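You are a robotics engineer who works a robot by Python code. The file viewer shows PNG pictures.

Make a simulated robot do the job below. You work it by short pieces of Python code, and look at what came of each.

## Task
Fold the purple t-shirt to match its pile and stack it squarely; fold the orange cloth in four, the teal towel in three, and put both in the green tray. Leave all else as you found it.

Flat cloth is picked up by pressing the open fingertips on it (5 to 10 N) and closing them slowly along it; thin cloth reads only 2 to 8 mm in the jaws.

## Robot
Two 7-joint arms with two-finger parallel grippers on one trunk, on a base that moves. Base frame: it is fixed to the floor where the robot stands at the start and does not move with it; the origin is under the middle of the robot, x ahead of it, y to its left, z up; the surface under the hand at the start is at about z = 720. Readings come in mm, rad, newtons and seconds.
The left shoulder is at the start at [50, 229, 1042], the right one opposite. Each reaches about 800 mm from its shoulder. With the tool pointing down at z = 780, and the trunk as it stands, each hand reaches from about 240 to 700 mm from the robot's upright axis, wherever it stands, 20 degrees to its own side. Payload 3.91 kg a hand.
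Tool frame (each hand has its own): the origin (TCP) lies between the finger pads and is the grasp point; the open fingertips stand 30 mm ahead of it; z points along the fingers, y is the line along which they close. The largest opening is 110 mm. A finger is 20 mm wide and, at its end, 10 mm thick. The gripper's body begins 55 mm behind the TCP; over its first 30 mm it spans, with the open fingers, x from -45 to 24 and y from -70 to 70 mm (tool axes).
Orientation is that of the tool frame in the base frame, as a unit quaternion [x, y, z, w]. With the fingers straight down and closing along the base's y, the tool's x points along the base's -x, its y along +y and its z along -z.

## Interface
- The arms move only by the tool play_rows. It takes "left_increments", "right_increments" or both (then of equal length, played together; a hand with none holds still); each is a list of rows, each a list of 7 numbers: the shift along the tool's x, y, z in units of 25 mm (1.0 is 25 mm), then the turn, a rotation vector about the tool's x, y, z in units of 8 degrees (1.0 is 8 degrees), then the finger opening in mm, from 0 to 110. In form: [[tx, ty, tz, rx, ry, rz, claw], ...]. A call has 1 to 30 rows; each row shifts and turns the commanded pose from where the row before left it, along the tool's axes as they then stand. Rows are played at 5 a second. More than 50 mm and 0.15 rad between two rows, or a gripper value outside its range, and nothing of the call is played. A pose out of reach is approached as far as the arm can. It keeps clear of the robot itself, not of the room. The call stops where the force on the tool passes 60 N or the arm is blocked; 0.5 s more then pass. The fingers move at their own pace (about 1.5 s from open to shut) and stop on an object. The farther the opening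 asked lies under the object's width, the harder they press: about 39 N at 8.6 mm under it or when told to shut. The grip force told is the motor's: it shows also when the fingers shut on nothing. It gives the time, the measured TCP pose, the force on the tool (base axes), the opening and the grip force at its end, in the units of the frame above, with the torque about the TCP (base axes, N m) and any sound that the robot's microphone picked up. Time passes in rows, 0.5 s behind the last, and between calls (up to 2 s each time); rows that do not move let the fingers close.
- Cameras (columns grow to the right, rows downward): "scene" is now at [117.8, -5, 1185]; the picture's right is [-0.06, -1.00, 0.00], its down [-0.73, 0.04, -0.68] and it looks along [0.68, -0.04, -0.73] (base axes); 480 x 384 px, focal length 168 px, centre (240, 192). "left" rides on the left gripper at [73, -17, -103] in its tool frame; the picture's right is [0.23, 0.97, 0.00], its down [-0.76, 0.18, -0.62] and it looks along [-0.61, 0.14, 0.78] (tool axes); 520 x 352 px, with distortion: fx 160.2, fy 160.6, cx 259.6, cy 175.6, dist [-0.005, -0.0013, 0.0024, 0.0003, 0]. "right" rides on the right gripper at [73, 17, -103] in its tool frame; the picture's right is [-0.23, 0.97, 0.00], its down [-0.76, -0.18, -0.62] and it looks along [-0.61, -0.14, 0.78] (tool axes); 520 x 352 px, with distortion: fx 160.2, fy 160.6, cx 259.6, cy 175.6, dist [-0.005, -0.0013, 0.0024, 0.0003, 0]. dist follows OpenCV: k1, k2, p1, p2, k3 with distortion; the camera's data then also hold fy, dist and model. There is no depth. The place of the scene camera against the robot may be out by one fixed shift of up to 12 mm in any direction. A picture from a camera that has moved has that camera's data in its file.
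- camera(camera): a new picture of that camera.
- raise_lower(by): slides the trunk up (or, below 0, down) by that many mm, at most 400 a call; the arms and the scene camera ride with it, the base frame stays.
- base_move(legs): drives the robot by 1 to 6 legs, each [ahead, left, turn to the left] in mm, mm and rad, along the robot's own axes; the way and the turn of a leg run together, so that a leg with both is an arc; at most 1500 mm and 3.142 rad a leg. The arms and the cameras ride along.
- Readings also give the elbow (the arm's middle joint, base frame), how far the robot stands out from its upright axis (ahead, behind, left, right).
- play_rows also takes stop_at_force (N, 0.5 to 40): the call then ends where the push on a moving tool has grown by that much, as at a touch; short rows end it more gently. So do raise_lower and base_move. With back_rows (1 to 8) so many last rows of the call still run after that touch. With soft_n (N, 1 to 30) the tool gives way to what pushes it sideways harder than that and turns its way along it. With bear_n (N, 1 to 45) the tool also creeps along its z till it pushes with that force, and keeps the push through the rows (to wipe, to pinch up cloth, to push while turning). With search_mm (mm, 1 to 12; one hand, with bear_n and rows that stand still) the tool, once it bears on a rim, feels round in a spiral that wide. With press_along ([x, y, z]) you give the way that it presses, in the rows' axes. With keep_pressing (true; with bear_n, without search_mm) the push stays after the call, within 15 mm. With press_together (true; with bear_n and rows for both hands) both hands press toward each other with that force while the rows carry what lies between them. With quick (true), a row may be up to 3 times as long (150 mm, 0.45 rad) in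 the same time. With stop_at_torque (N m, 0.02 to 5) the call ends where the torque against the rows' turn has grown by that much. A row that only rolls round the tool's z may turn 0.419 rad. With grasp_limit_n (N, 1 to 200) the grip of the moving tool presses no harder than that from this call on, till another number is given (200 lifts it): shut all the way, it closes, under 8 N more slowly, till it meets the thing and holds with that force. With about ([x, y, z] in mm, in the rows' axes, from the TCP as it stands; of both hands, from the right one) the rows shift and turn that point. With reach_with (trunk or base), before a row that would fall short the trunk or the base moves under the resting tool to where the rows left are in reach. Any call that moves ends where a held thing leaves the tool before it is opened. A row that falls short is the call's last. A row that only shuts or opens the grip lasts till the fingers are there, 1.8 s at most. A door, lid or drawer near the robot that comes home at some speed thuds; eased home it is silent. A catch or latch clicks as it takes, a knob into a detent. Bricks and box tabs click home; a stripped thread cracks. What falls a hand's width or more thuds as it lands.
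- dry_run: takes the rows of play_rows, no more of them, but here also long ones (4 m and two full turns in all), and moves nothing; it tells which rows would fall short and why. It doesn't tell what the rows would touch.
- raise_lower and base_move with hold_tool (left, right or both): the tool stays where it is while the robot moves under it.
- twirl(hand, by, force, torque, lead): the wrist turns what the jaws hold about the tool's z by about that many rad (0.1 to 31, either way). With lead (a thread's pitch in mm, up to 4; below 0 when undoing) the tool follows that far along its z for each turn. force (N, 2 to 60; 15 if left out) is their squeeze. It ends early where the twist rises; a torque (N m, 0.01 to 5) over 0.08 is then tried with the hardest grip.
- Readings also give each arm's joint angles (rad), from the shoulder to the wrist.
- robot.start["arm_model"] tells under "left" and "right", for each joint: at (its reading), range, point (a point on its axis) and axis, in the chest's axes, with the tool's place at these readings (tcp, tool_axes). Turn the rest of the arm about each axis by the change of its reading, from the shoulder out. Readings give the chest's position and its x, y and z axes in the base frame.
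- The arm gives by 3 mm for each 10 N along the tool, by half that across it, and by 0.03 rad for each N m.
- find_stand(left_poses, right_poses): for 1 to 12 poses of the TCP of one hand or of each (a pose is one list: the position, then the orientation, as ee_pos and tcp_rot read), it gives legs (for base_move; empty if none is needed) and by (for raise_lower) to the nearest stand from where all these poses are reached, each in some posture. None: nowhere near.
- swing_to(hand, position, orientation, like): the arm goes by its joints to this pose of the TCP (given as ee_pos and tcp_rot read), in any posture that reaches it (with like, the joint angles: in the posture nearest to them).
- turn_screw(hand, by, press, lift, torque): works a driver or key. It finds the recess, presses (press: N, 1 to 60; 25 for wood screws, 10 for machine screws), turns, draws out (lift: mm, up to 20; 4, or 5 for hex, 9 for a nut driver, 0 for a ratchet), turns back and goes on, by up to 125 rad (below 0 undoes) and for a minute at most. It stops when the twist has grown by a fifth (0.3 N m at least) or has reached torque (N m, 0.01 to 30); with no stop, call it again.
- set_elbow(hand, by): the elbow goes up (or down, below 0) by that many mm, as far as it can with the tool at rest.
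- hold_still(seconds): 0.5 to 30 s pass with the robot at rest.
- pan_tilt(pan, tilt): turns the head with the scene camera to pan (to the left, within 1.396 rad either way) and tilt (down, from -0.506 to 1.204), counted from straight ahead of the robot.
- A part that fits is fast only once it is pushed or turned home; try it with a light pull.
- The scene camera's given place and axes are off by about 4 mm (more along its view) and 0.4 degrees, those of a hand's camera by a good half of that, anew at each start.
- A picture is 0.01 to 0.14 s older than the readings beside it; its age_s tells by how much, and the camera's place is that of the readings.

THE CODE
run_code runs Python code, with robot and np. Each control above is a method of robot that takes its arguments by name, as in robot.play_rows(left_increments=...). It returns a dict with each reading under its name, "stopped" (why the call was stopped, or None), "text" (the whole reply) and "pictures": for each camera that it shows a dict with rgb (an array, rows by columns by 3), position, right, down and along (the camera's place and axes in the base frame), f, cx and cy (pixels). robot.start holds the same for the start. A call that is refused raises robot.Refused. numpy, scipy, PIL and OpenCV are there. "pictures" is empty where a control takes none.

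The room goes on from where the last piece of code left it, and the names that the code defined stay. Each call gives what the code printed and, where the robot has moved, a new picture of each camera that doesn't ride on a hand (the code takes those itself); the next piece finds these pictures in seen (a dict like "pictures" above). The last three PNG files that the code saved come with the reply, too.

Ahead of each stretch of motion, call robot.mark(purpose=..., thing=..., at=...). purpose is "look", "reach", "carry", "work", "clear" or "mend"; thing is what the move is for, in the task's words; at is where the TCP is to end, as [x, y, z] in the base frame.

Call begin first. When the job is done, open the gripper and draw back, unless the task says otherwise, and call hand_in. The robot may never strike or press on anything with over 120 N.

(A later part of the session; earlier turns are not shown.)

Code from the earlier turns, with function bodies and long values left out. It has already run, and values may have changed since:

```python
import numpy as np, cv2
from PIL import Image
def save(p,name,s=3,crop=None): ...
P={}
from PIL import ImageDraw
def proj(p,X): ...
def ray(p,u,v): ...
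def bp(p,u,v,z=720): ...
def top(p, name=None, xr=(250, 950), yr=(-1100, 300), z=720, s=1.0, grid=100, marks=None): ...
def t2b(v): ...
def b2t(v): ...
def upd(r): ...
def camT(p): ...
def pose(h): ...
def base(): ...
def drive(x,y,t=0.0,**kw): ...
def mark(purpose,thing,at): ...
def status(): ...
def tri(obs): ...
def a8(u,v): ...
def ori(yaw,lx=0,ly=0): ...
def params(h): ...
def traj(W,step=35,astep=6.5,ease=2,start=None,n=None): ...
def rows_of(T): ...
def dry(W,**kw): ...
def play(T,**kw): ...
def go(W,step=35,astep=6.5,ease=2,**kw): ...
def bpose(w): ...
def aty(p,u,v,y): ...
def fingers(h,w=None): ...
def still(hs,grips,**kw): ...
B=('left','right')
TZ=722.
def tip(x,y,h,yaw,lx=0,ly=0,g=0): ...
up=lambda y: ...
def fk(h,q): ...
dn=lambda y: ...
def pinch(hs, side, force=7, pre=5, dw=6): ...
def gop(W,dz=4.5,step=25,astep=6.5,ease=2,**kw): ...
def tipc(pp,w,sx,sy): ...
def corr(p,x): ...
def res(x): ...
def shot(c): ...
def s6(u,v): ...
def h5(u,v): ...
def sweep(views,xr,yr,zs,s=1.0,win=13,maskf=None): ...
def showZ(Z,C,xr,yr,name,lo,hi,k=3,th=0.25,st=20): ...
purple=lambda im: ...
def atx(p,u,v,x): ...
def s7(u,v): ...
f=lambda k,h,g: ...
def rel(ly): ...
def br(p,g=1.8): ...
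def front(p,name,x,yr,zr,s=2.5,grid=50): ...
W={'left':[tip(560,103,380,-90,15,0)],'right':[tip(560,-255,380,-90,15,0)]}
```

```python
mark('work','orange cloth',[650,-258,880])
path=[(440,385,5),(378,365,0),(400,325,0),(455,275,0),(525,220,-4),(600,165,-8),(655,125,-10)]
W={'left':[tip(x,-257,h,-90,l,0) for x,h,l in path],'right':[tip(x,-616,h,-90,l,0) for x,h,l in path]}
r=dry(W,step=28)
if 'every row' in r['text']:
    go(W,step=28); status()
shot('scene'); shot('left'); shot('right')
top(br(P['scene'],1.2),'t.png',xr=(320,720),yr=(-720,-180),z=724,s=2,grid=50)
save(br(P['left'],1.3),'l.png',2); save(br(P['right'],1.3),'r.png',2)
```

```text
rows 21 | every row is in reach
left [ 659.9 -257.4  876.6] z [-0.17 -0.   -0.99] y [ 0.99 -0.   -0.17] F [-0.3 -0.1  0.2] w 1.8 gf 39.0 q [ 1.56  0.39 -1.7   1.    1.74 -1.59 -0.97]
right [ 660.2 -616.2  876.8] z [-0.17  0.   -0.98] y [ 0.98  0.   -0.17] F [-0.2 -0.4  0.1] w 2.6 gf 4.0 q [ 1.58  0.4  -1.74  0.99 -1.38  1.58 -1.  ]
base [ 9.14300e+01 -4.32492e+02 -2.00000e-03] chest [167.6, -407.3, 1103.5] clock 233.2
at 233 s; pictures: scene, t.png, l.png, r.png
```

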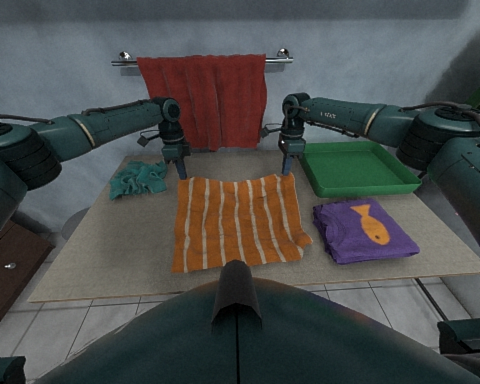

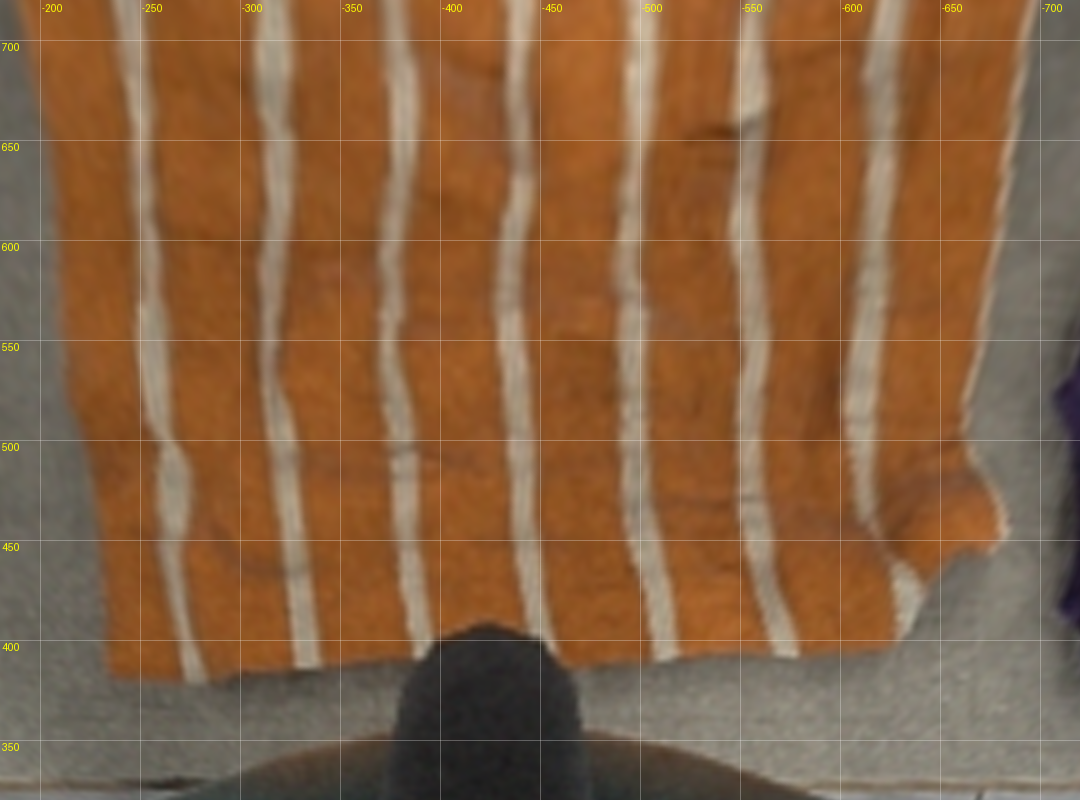

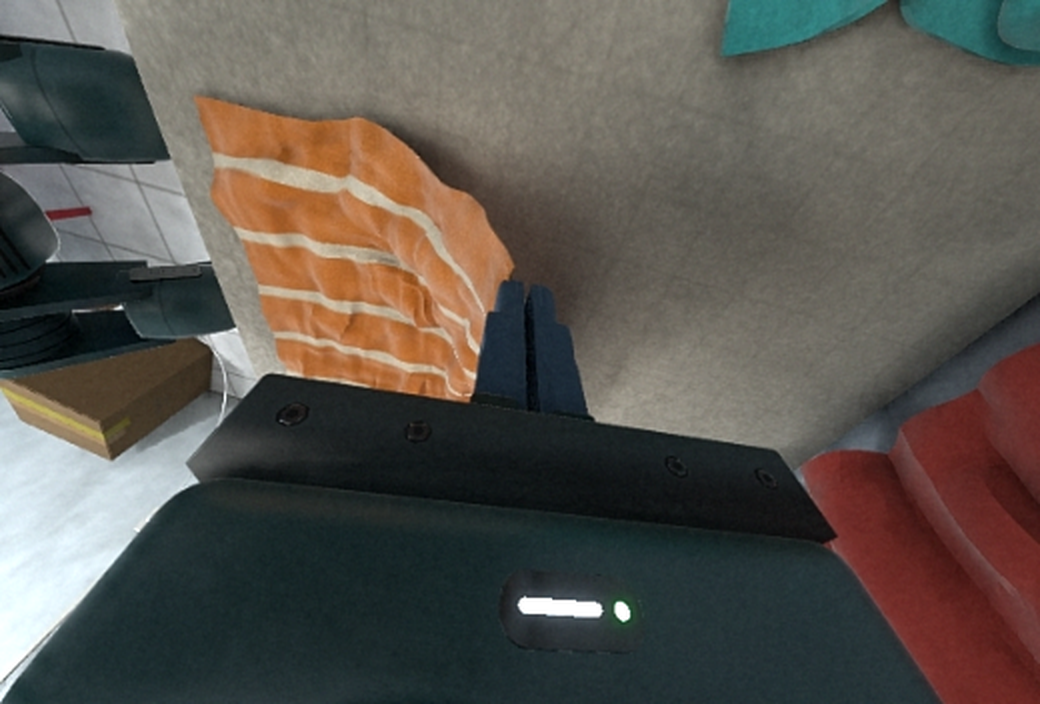

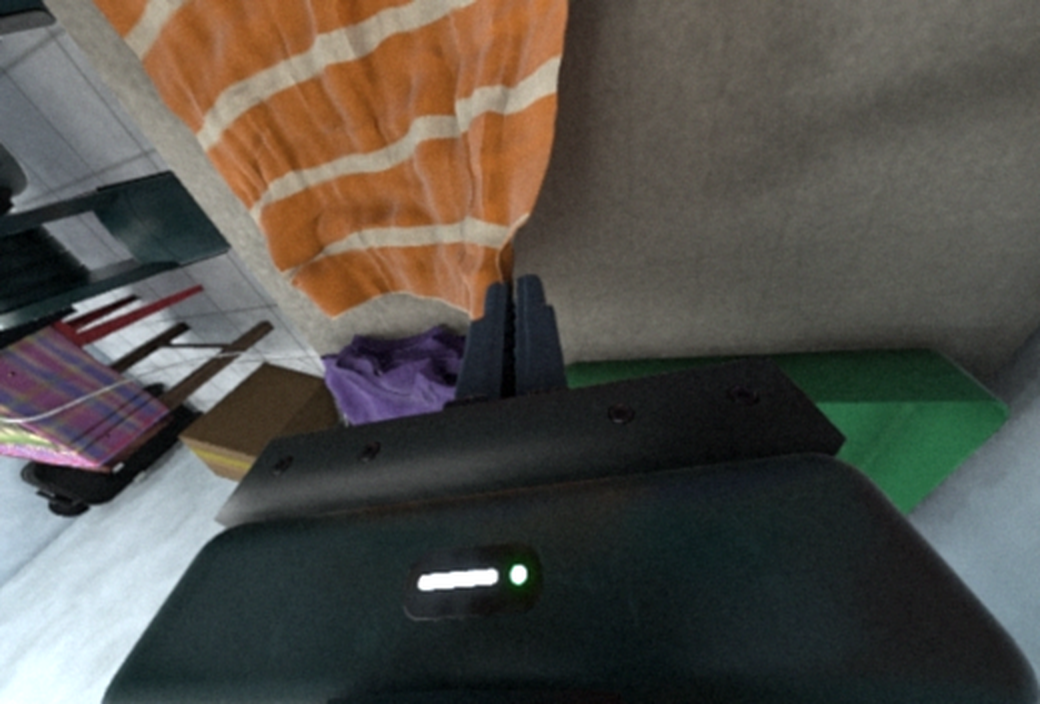

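```python
save(br(P['scene'],1.3),'s.png',12,(265,210,335,280)); save(br(P['right'],1.4),'r.png',7,(110,90,250,180))
```

```text
at 233 s; pictures: s.png, r.png
```

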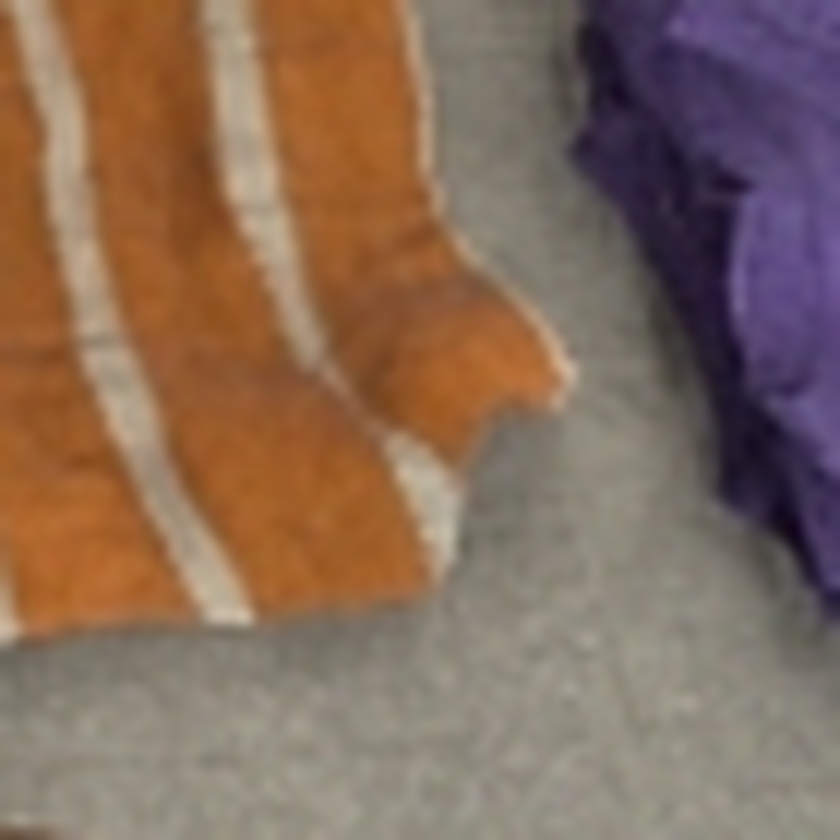

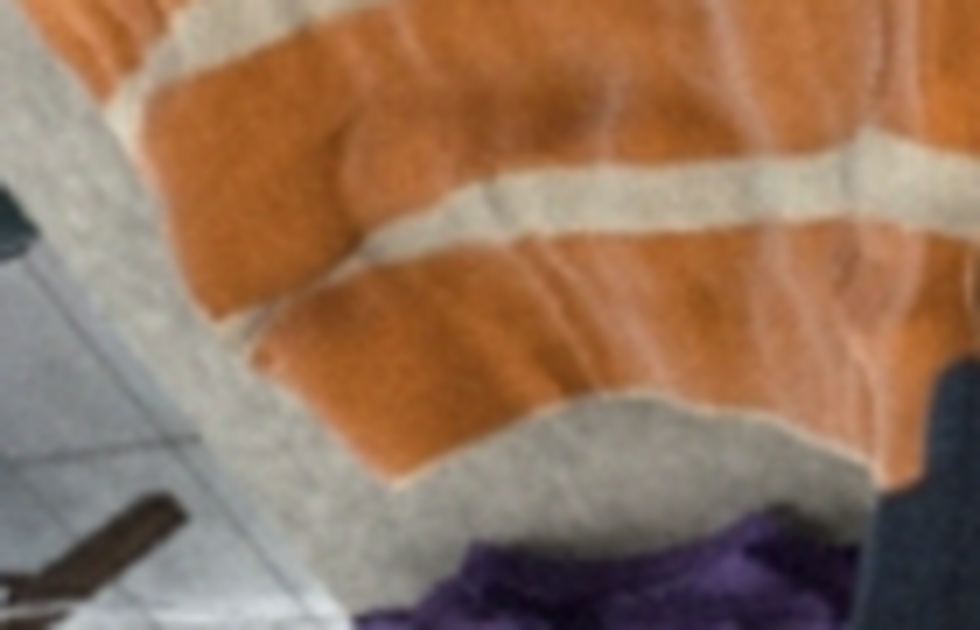

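```python
for l in (0,5,10,15,20):
    path=[(690,75,l/2),(716,22,l),(720,10,l)]
    W={'left':[tip(x,-257,h,-90,ll,0) for x,h,ll in path],'right':[tip(x,-616,h,-90,ll,0) for x,h,ll in path]}
    r=dry(W,step=25)
    if 'every row' in r['text']: break
print(l)
mark('work','orange cloth',[718,-257,762])
go(W,step=25); status()
shot('scene'); shot('left'); shot('right')
top(br(P['scene'],1.2),'t.png',xr=(320,800),yr=(-720,-180),z=724,s=2,grid=50)
save(br(P['left'],1.3),'l.png',2); save(br(P['right'],1.3),'r.png',2)
```

```text
rows 8 | every row is in reach
0
left [ 719.1 -257.   761.8] z [-0.01 -0.   -1.  ] y [ 1.   -0.01 -0.01] F [-0.3 -0.2  0.4] w 1.8 gf 39.2 q [ 1.34  0.16 -1.68  0.5   1.59 -1.31 -1.22]
right [ 719.2 -617.   762.2] z [ 0. -0. -1.] y [ 1. -0.  0.] F [-0.  -0.6  0.1] w 2.6 gf 4.0 q [ 1.36  0.18 -1.75  0.53 -1.49  1.28 -1.21]
base [ 9.14300e+01 -4.32492e+02 -2.00000e-03] chest [167.6, -407.3, 1103.5] clock 235.3
at 235 s; pictures: scene, t.png, l.png, r.png
```

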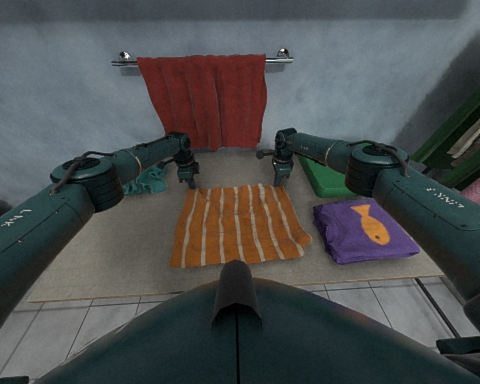

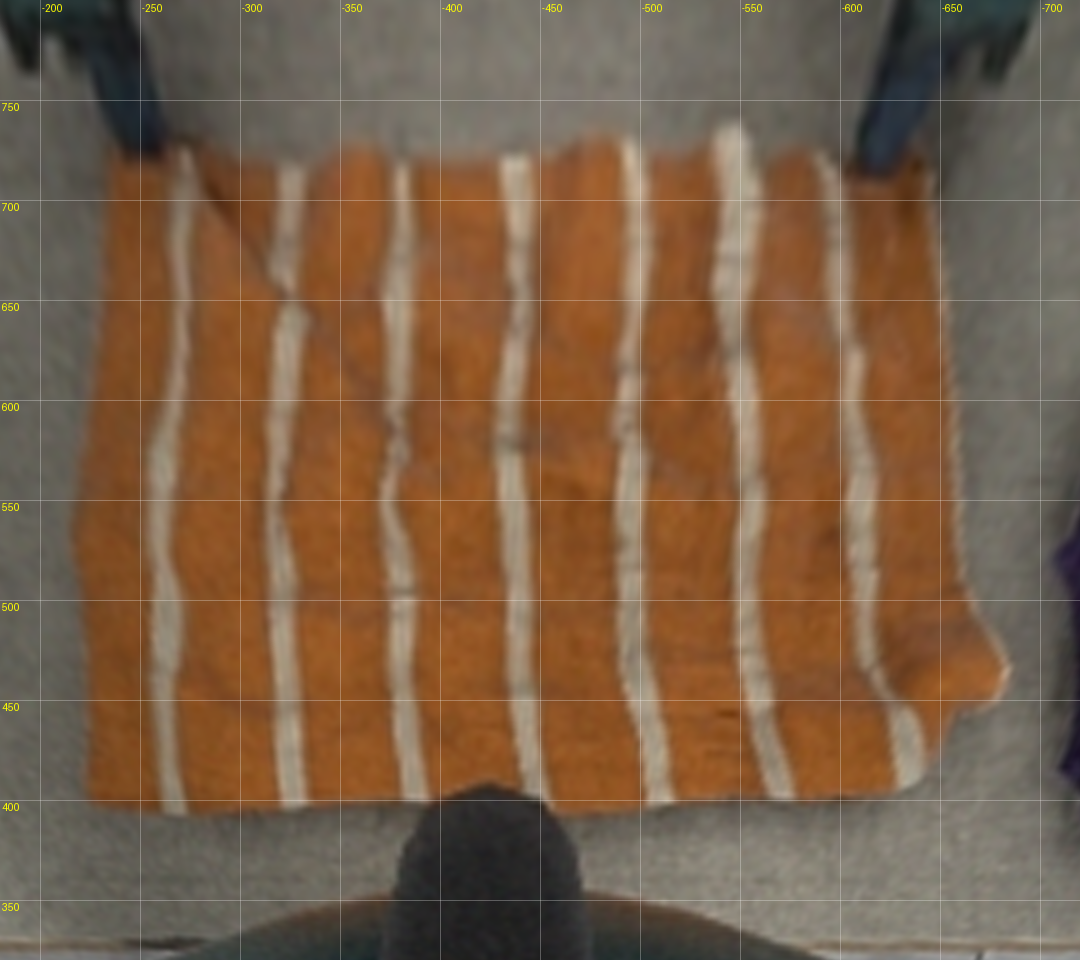

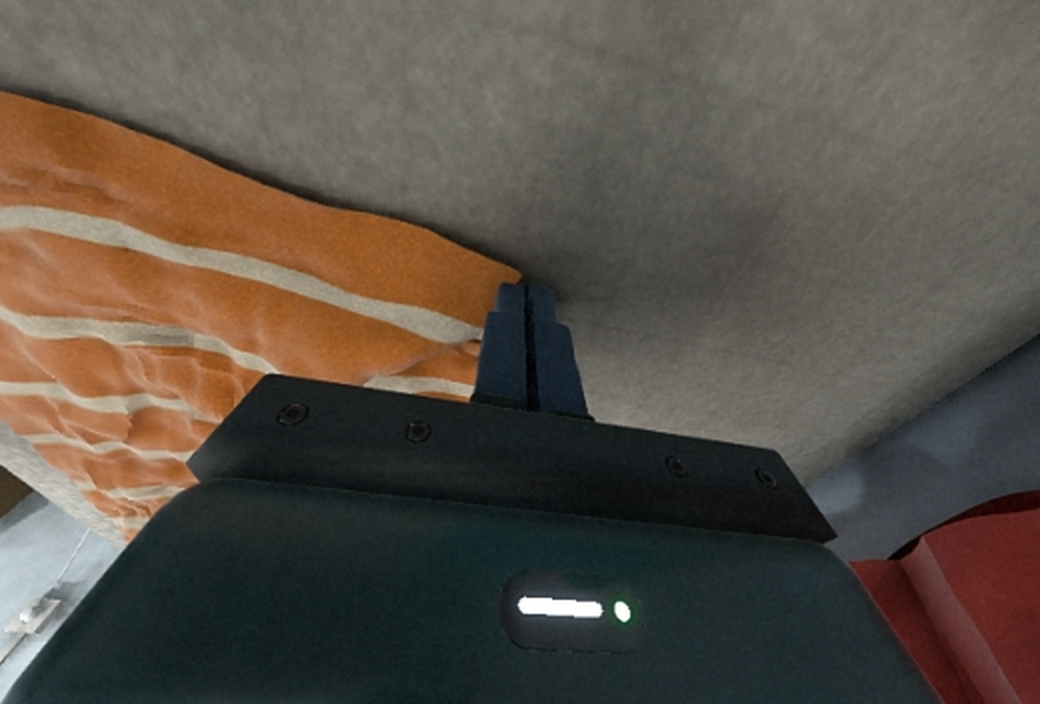

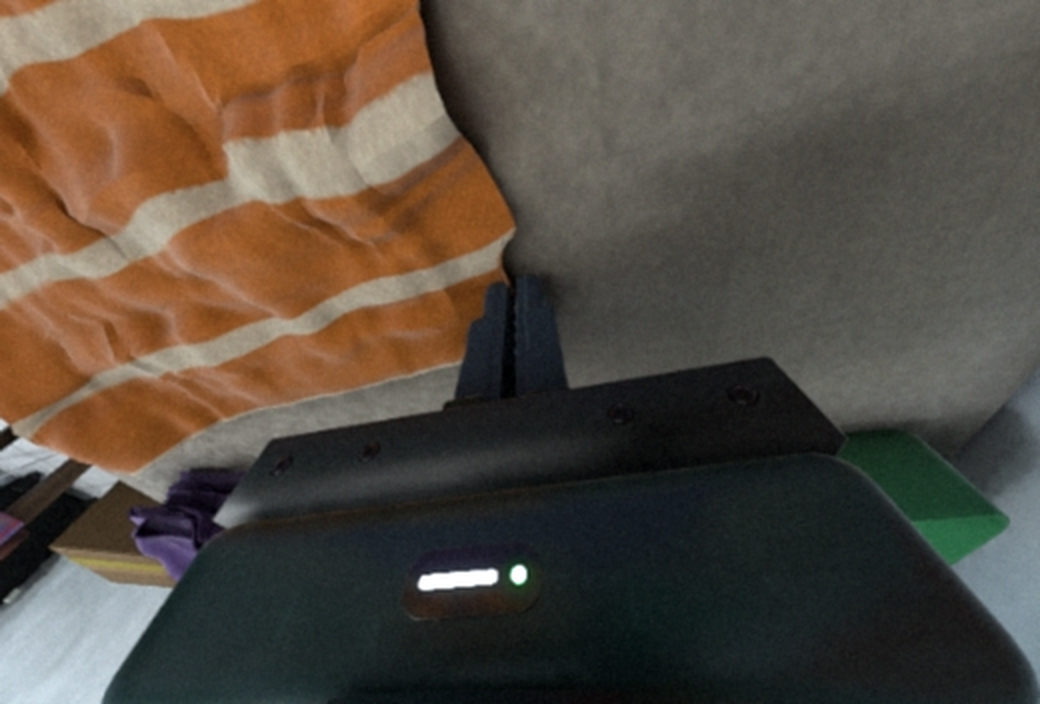

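```python
W={'left':[tip(719,-240,10,-90,1,0)],'right':[tip(719,-636,10,-90,1,0)]}
W1={'left':[tip(728,-240,7,-90,4,0,22)],'right':[tip(728,-636,7,-90,4,0,22)]}
W2={'left':[tip(746,-240,5,-90,10,0,22),tip(748,-240,25,-90,10,0,22),tip(690,-240,75,-90,5,0,30),tip(480,-238,85,-90,0,0,36),tip(408,-238,50,-90,0,0,36)],
    'right':[tip(746,-636,5,-90,10,0,22),tip(748,-636,25,-90,10,0,22),tip(690,-630,75,-90,5,0,30),tip(480,-605,85,-90,0,0,36),tip(412,-600,50,-90,0,0,36)]}
r=dry({h:W[h]+W1[h]+W2[h] for h in B})
if 'every row' in r['text']:
    go(W,step=8,ease=1); status()
    mark('clear','orange cloth',[745,-240,780])
    go(W1,step=4,ease=1)
    go({h:W2[h][:2] for h in B},step=12,ease=1)
    mark('reach','orange cloth',[408,-238,760])
    go({h:W2[h][2:] for h in B},step=40); status()
shot('scene'); shot('left'); shot('right')
top(br(P['scene'],1.2),'t.png',xr=(320,800),yr=(-720,-180),z=724,s=2,grid=50)
save(br(P['left'],1.3),'l.png',2); save(br(P['right'],1.3),'r.png',2)
```

```text
rows 15 | every row is in reach
left [ 718.7 -239.4  761.7] z [ 0.02  0.   -1.  ] y [1.   0.   0.02] F [-0.2  0.   0.1] w 1.8 gf 39.1 q [ 1.35  0.23 -1.68  0.61  1.57 -1.28 -1.18]
right [ 719.  -635.1  761.8] z [ 0.02 -0.   -1.  ] y [ 1.   -0.    0.02] F [-0.1  0.2 -0.2] w 2.6 gf 4.5 q [ 1.36  0.25 -1.75  0.6  -1.5   1.26 -1.21]
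base [ 9.14300e+01 -4.32492e+02 -2.00000e-03] chest [167.6, -407.0, 1103.5] clock 236.6
left [ 408.2 -238.2  800.7] z [ 0.01 -0.   -1.  ] y [1.   0.   0.01] F [-0.  -0.2  0.3] w 36.0 gf 0.1 q [ 1.5   0.96 -1.93  2.28  1.25 -1.28 -0.18]
right [ 411.9 -601.1  802.4] z [-0. -0. -1.] y [ 1.  0. -0.] F [ 0.1 -0.   0.3] w 36.6 gf 0.0 q [ 1.56  0.84 -1.98  2.25 -1.85  1.25 -0.12]
base [ 9.14300e+01 -4.32492e+02 -2.00000e-03] chest [167.8, -407.3, 1102.1] clock 241.7
at 242 s; pictures: scene, t.png, l.png, r.png
```

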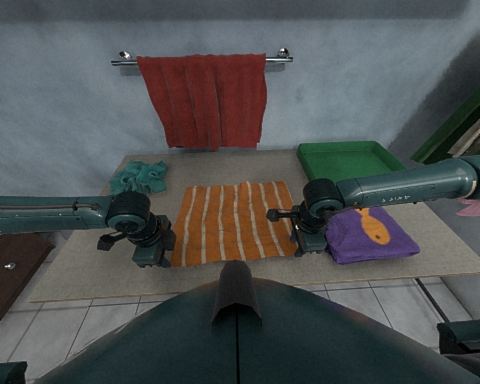

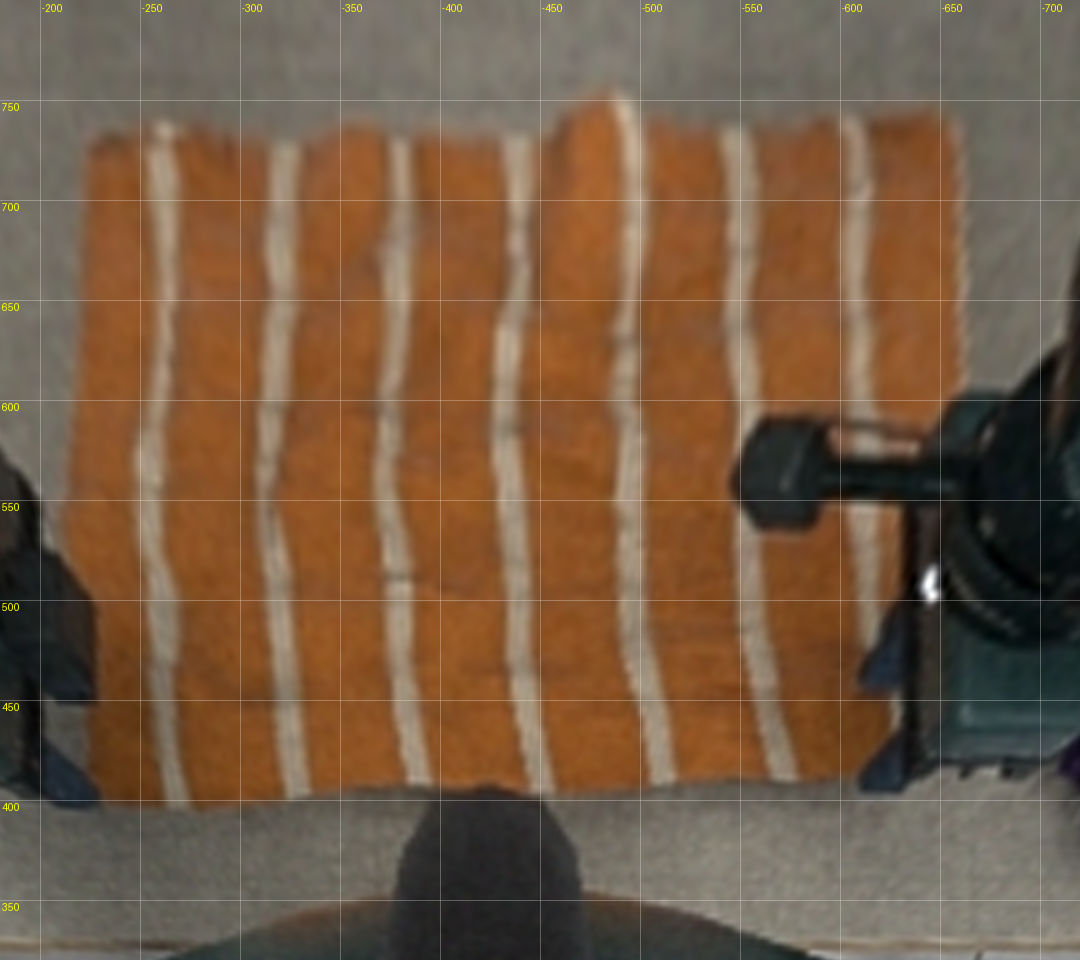

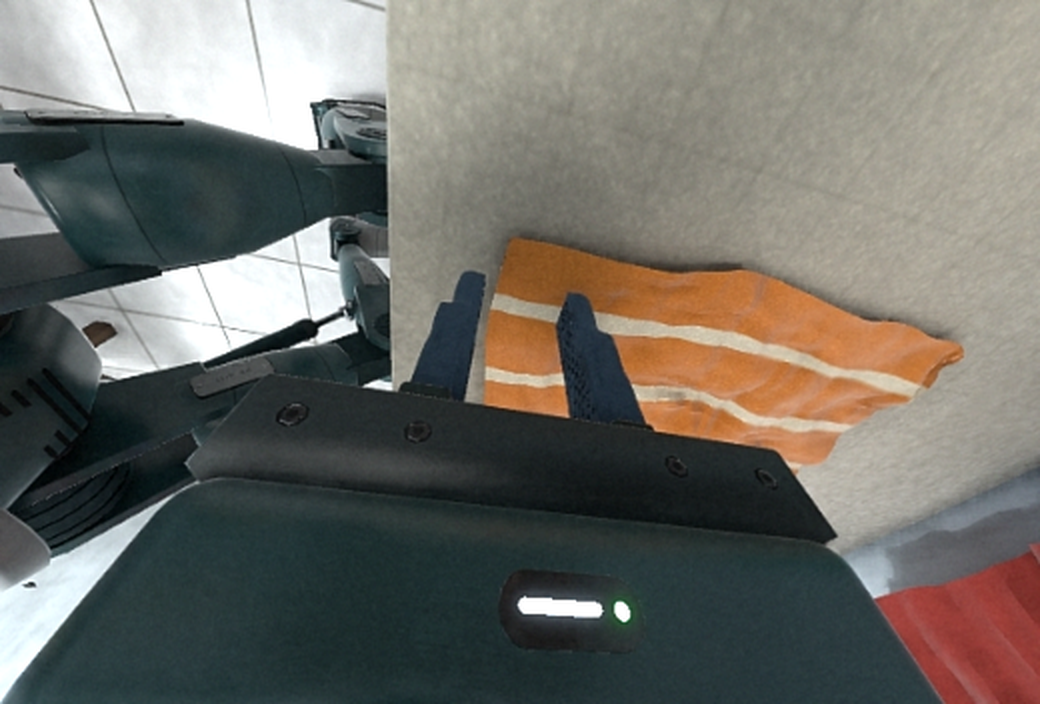

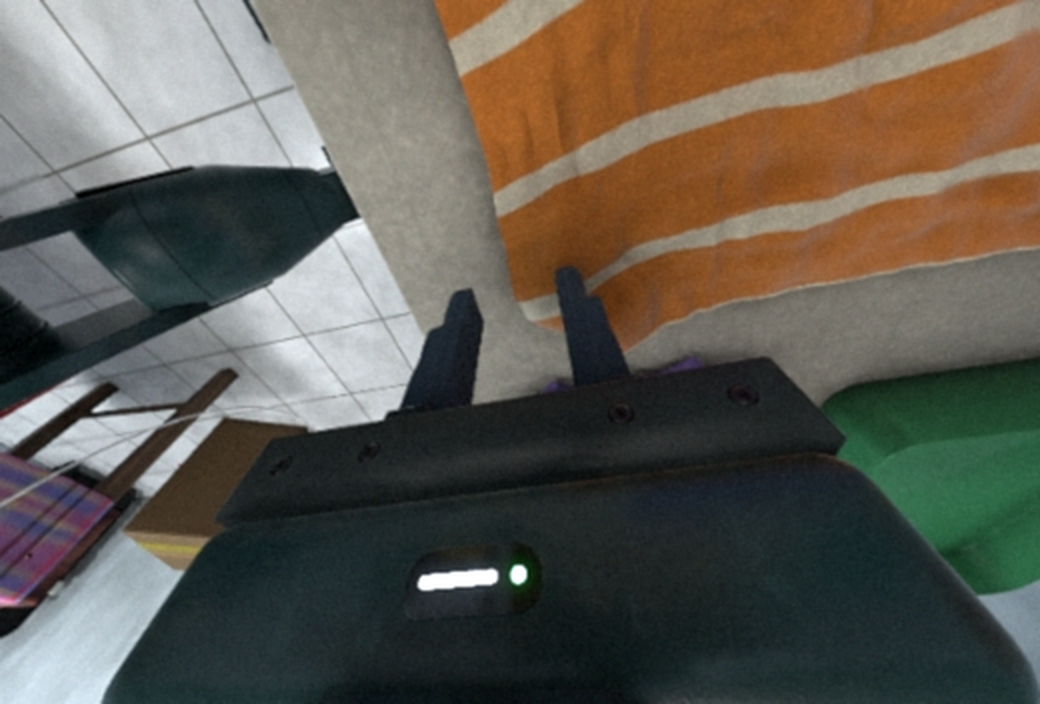

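```python
def duo(xr,yl,yr_,z=724,s=4,name='a.png',g=1.4):
    ims=[]
    for h,yr in (('left',yl),('right',yr_)):
        xx=xr[h] if isinstance(xr,dict) else xr
        top(br(P[h],g),name,xr=xx,yr=yr,z=z,s=s,grid=20,marks=fingers(h)); ims.append(np.array(Image.open(name).convert('RGB')))
    H=max(i.shape[0] for i in ims); ims=[np.pad(i,((0,H-i.shape[0]),(0,4),(0,0))) for i in ims]
    Image.fromarray(np.hstack(ims)).save(name)
duo((360,500),(-320,-190),(-690,-540))
print('FL corner',bp(P['left'],963/2,352/2,726), 'NL',bp(P['left'],511/2,238/2,724))
```

```text
FL corner [ 737.19306536 -230.07484627  726.        ] NL [ 400.93652141 -226.65778133  724.        ]
at 242 s; pictures: a.png
```

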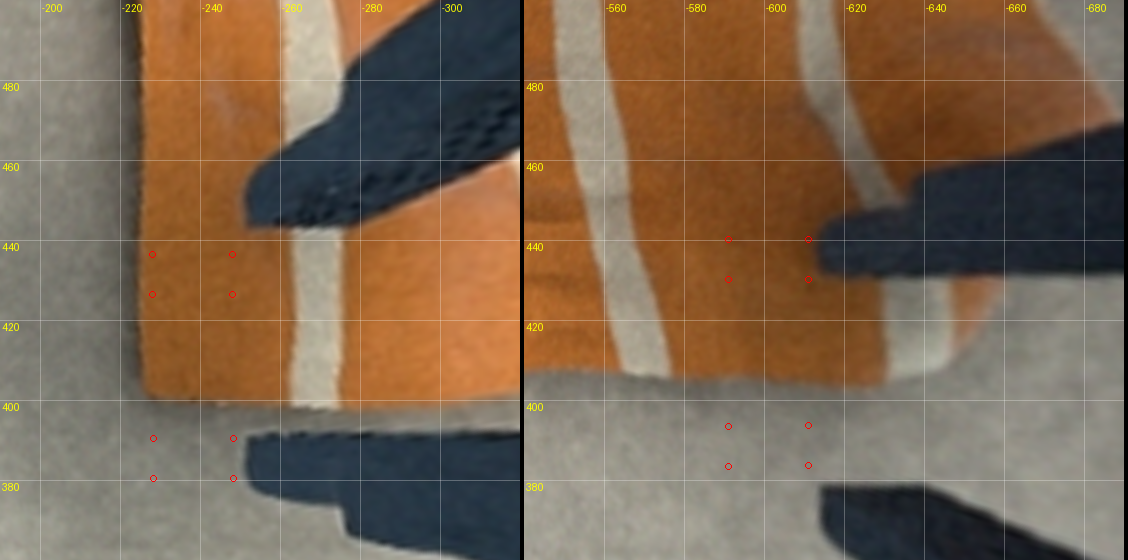

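```python
W={'left':[tip(407,-243,8,-90,0,0,36)],'right':[tip(412,-601,8,-90,0,0,36)]}
go(W,step=20,ease=1)
mark('work','orange cloth',[705,-238,765])
pinch(B,+1,force=7,pre=4); status()
pl=[(436,45),(480,98),(530,122)]
W={'left':[tip(x,-243+2*i,h,-90,0,0) for i,(x,h) in enumerate(pl)],'right':[tip(x+3,-600+3*i,h,-90,0,0) for i,(x,h) in enumerate(pl)]}
gop(W,step=28); status()
shot('scene'); shot('left'); shot('right')
save(br(P['scene'],1.2),'s.png',4,(130,140,370,300))
save(br(P['left'],1.3),'l.png',2); save(br(P['right'],1.3),'r.png',2)
```

```text
left [ 421.6 -242.8  751.9] z [-0.  0. -1.] y [ 1.   -0.01 -0.  ] F [-3.5  0.9  9.8] w 0.4 gf 0.1 q [ 1.39  0.88 -1.96  2.14  1.17 -1.21 -0.21]
right [ 426.8 -600.2  750.2] z [ 0.    0.01 -1.  ] y [1. 0. 0.] F [-2.7  0.2  4.5] w 2.2 gf 38.8 q [ 1.44  0.8  -2.02  2.12 -1.95  1.16 -0.16]
base [ 9.14300e+01 -4.32492e+02 -2.00000e-03] chest [166.8, -407.2, 1102.2] clock 245.5
left [ 531.4 -238.4  876.4] z [-0.01 -0.   -1.  ] y [ 1.    0.   -0.01] F [-0.1 -0.2  0.3] w 0.2 gf 0.1 q [ 1.62  0.82 -1.75  1.87  1.57 -1.42 -0.51]
right [ 534.1 -594.5  876.4] z [ 0. -0. -1.] y [ 1.   -0.01  0.  ] F [-0.1  0.2  0.6] w 2.2 gf 38.9 q [ 1.67  0.72 -1.82  1.85 -1.55  1.38 -0.45]
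base [ 9.14300e+01 -4.32492e+02 -2.00000e-03] chest [167.5, -407.1, 1103.5] clock 247.9
at 248 s; pictures: scene, s.png, l.png, r.png
```

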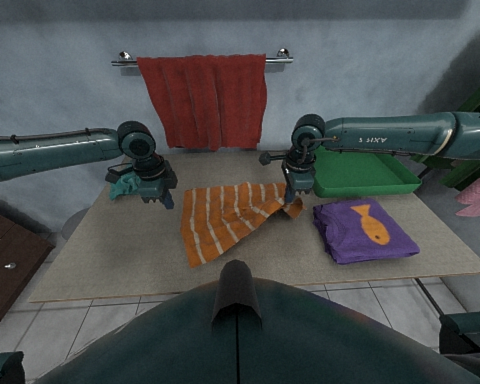

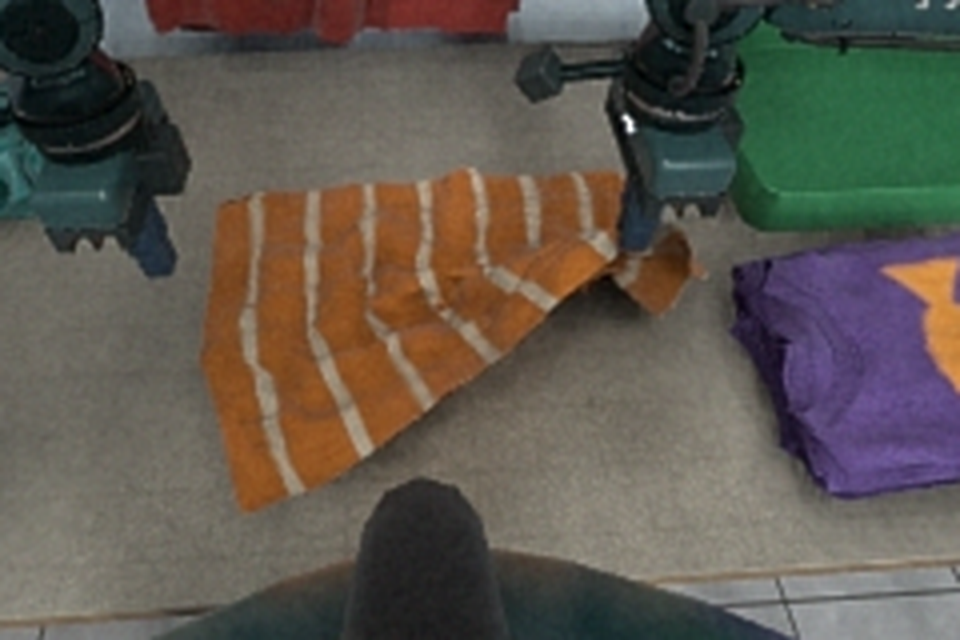

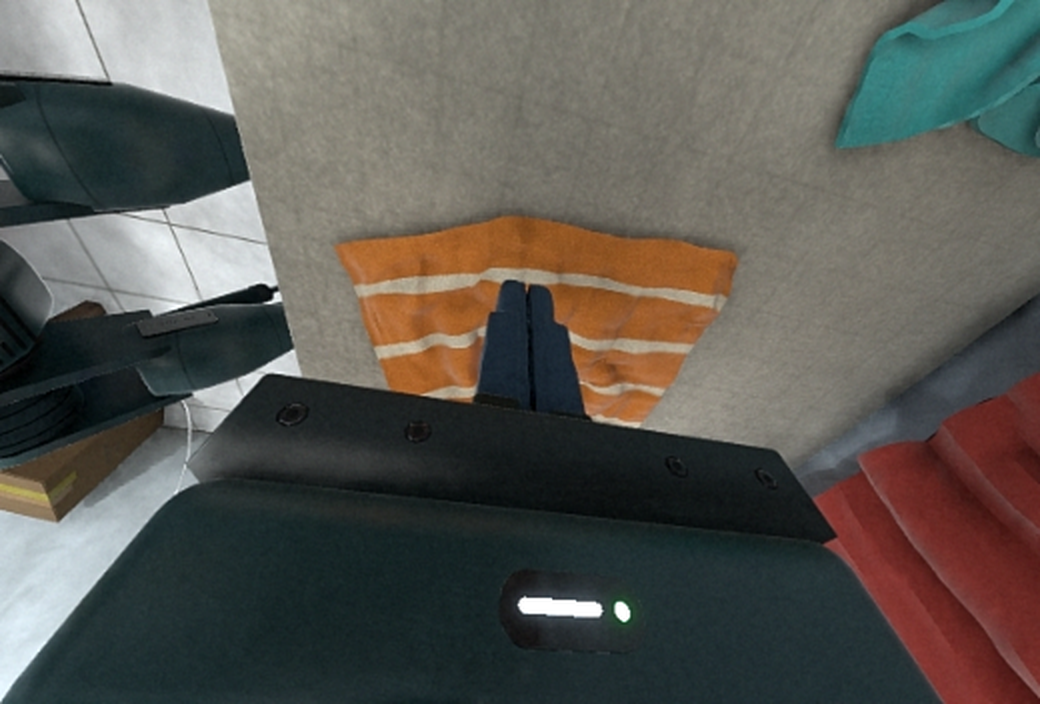

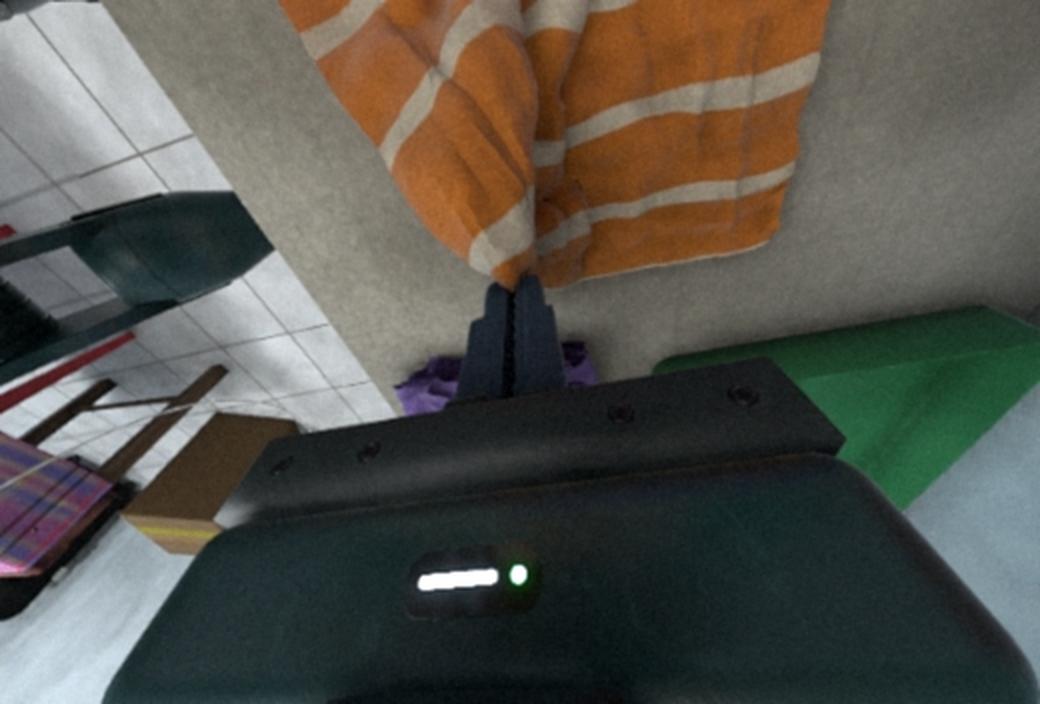

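```python
top(br(P['left'],1.3),'a.png',xr=(360,780),yr=(-420,-190),z=724,s=2.6,grid=20)
top(br(P['scene'],1.2),'t.png',xr=(340,800),yr=(-720,-180),z=724,s=2,grid=50)
print(bp(P['left'],336/2,245/2,724))
```

```text
[ 389.6681959  -291.20248474  724.        ]
at 248 s; pictures: a.png, t.png
```

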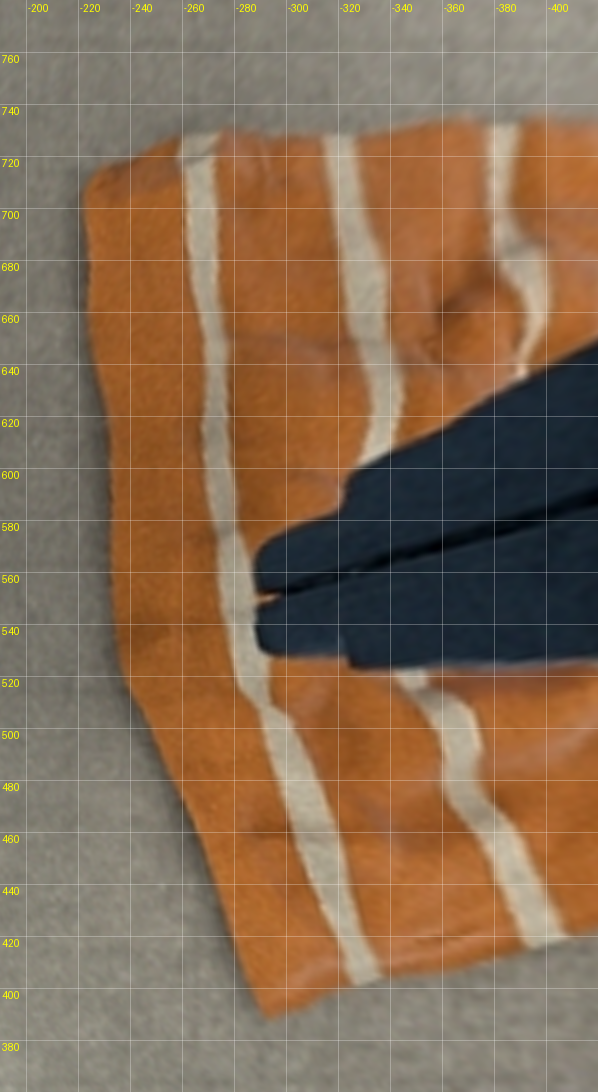

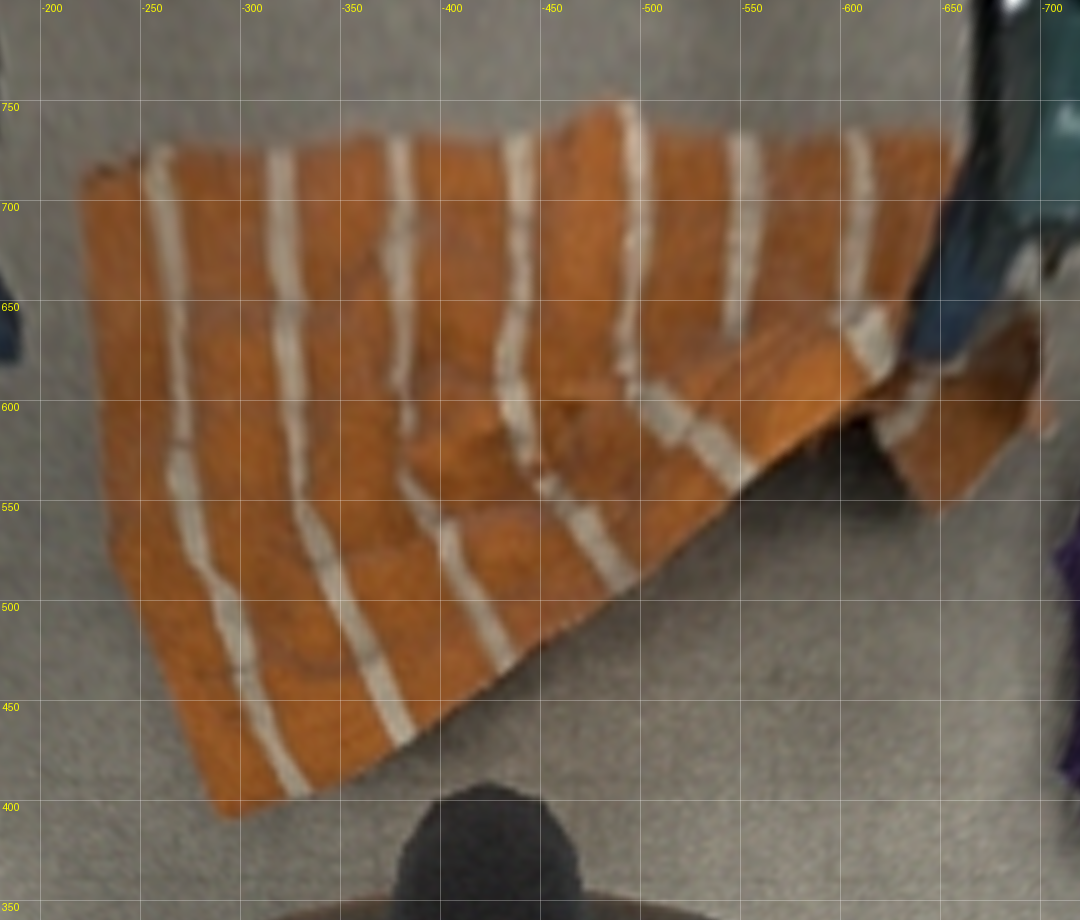

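```python
mark('mend','orange cloth',[411,-301,752])
W={'left':[tip(430,-290,70,-76,0,0,44),tip(410.5,-301.5,28,-70,1.4,0.5,44),tip(410.5,-301.5,8,-70,1.4,0.5,44)]}
r=dry(W,step=30)
if 'every row' in r['text']:
    go(W,step=30); 
    shot('left'); save(br(P['left'],1.3),'a.png',4,(170,70,340,210))
    pinch(('left',),+1,force=7,pre=5,dw=5); status()
shot('left'); save(br(P['left'],1.3),'l.png',4,(170,70,340,210))
```

```text
rows 9 | every row is in reach
left [ 428.1 -296.1  751.6] z [ 0.03  0.01 -1.  ] y [0.94 0.34 0.03] F [-3.  -0.8  6. ] w 2.9 gf 10.2 q [ 1.38  0.69 -1.94  2.1   1.15 -1.25  0.29]
right [ 533.8 -594.5  876.4] z [ 0. -0. -1.] y [ 1.   -0.01  0.  ] F [-0.2 -0.4  0.3] w 2.2 gf 38.6 q [ 1.67  0.72 -1.82  1.85 -1.55  1.38 -0.45]
base [ 9.14300e+01 -4.32492e+02 -2.00000e-03] chest [167.2, -407.3, 1102.5] clock 253.3
at 253 s; pictures: scene, a.png, l.png
```

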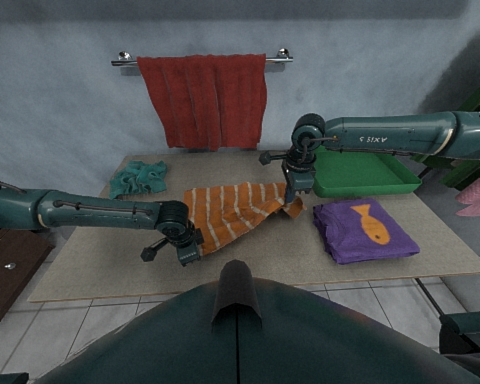

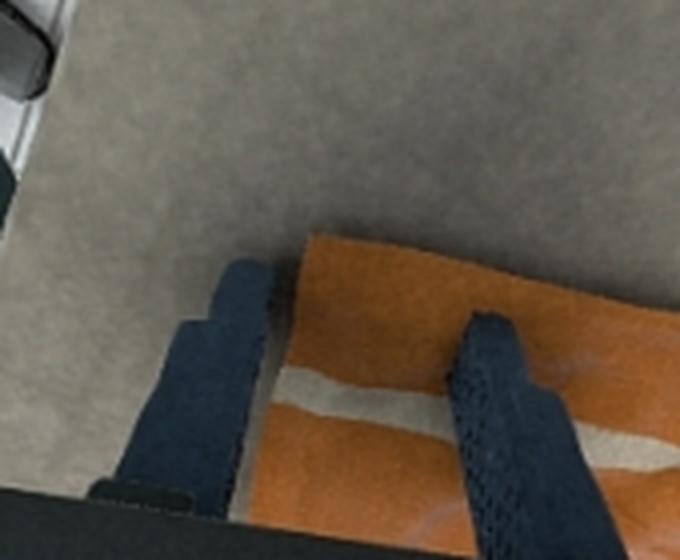

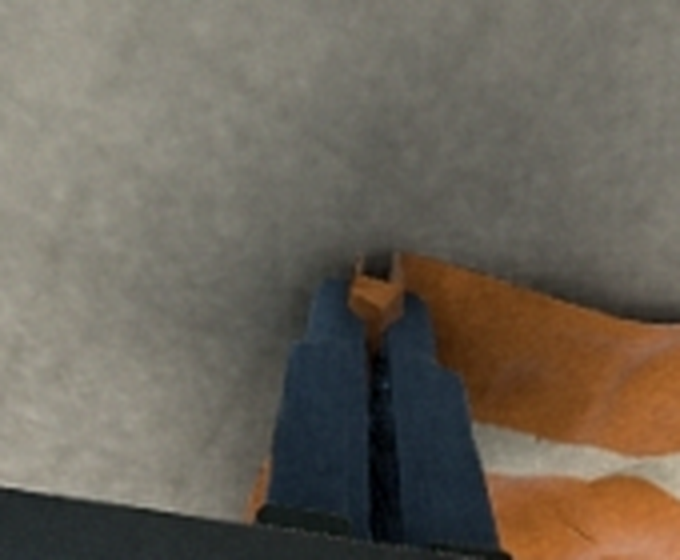

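```python
mark('work','orange cloth',[540,-241,868])
W={'left':[tip(436,-280,45,-74,0,0),tip(478,-254,96,-84,0,0),tip(535,-241,116,-90,0,0)]}
gop(W,step=28); status()
shot('scene'); shot('left'); shot('right')
save(br(P['scene'],1.2),'s.png',4,(130,140,370,300))
save(br(P['left'],1.3),'l.png',2)
duo((540,780),(-400,-190),(-700,-490),s=2.6)
```

```text
left [ 536.6 -239.7  870.9] z [ 0.  0. -1.] y [1. 0. 0.] F [-0.2 -0.4  0.3] w 2.8 gf 9.5 q [ 1.63  0.8  -1.78  1.85  1.57 -1.4  -0.52]
right [ 534.  -594.4  876.3] z [ 0. -0. -1.] y [ 1.   -0.01  0.  ] F [-0.2 -0.1  0.1] w 2.2 gf 38.9 q [ 1.67  0.72 -1.81  1.85 -1.55  1.38 -0.45]
base [ 9.14300e+01 -4.32492e+02 -2.00000e-03] chest [167.5, -407.0, 1102.6] clock 255.6
at 256 s; pictures: scene, s.png, l.png, a.png
```

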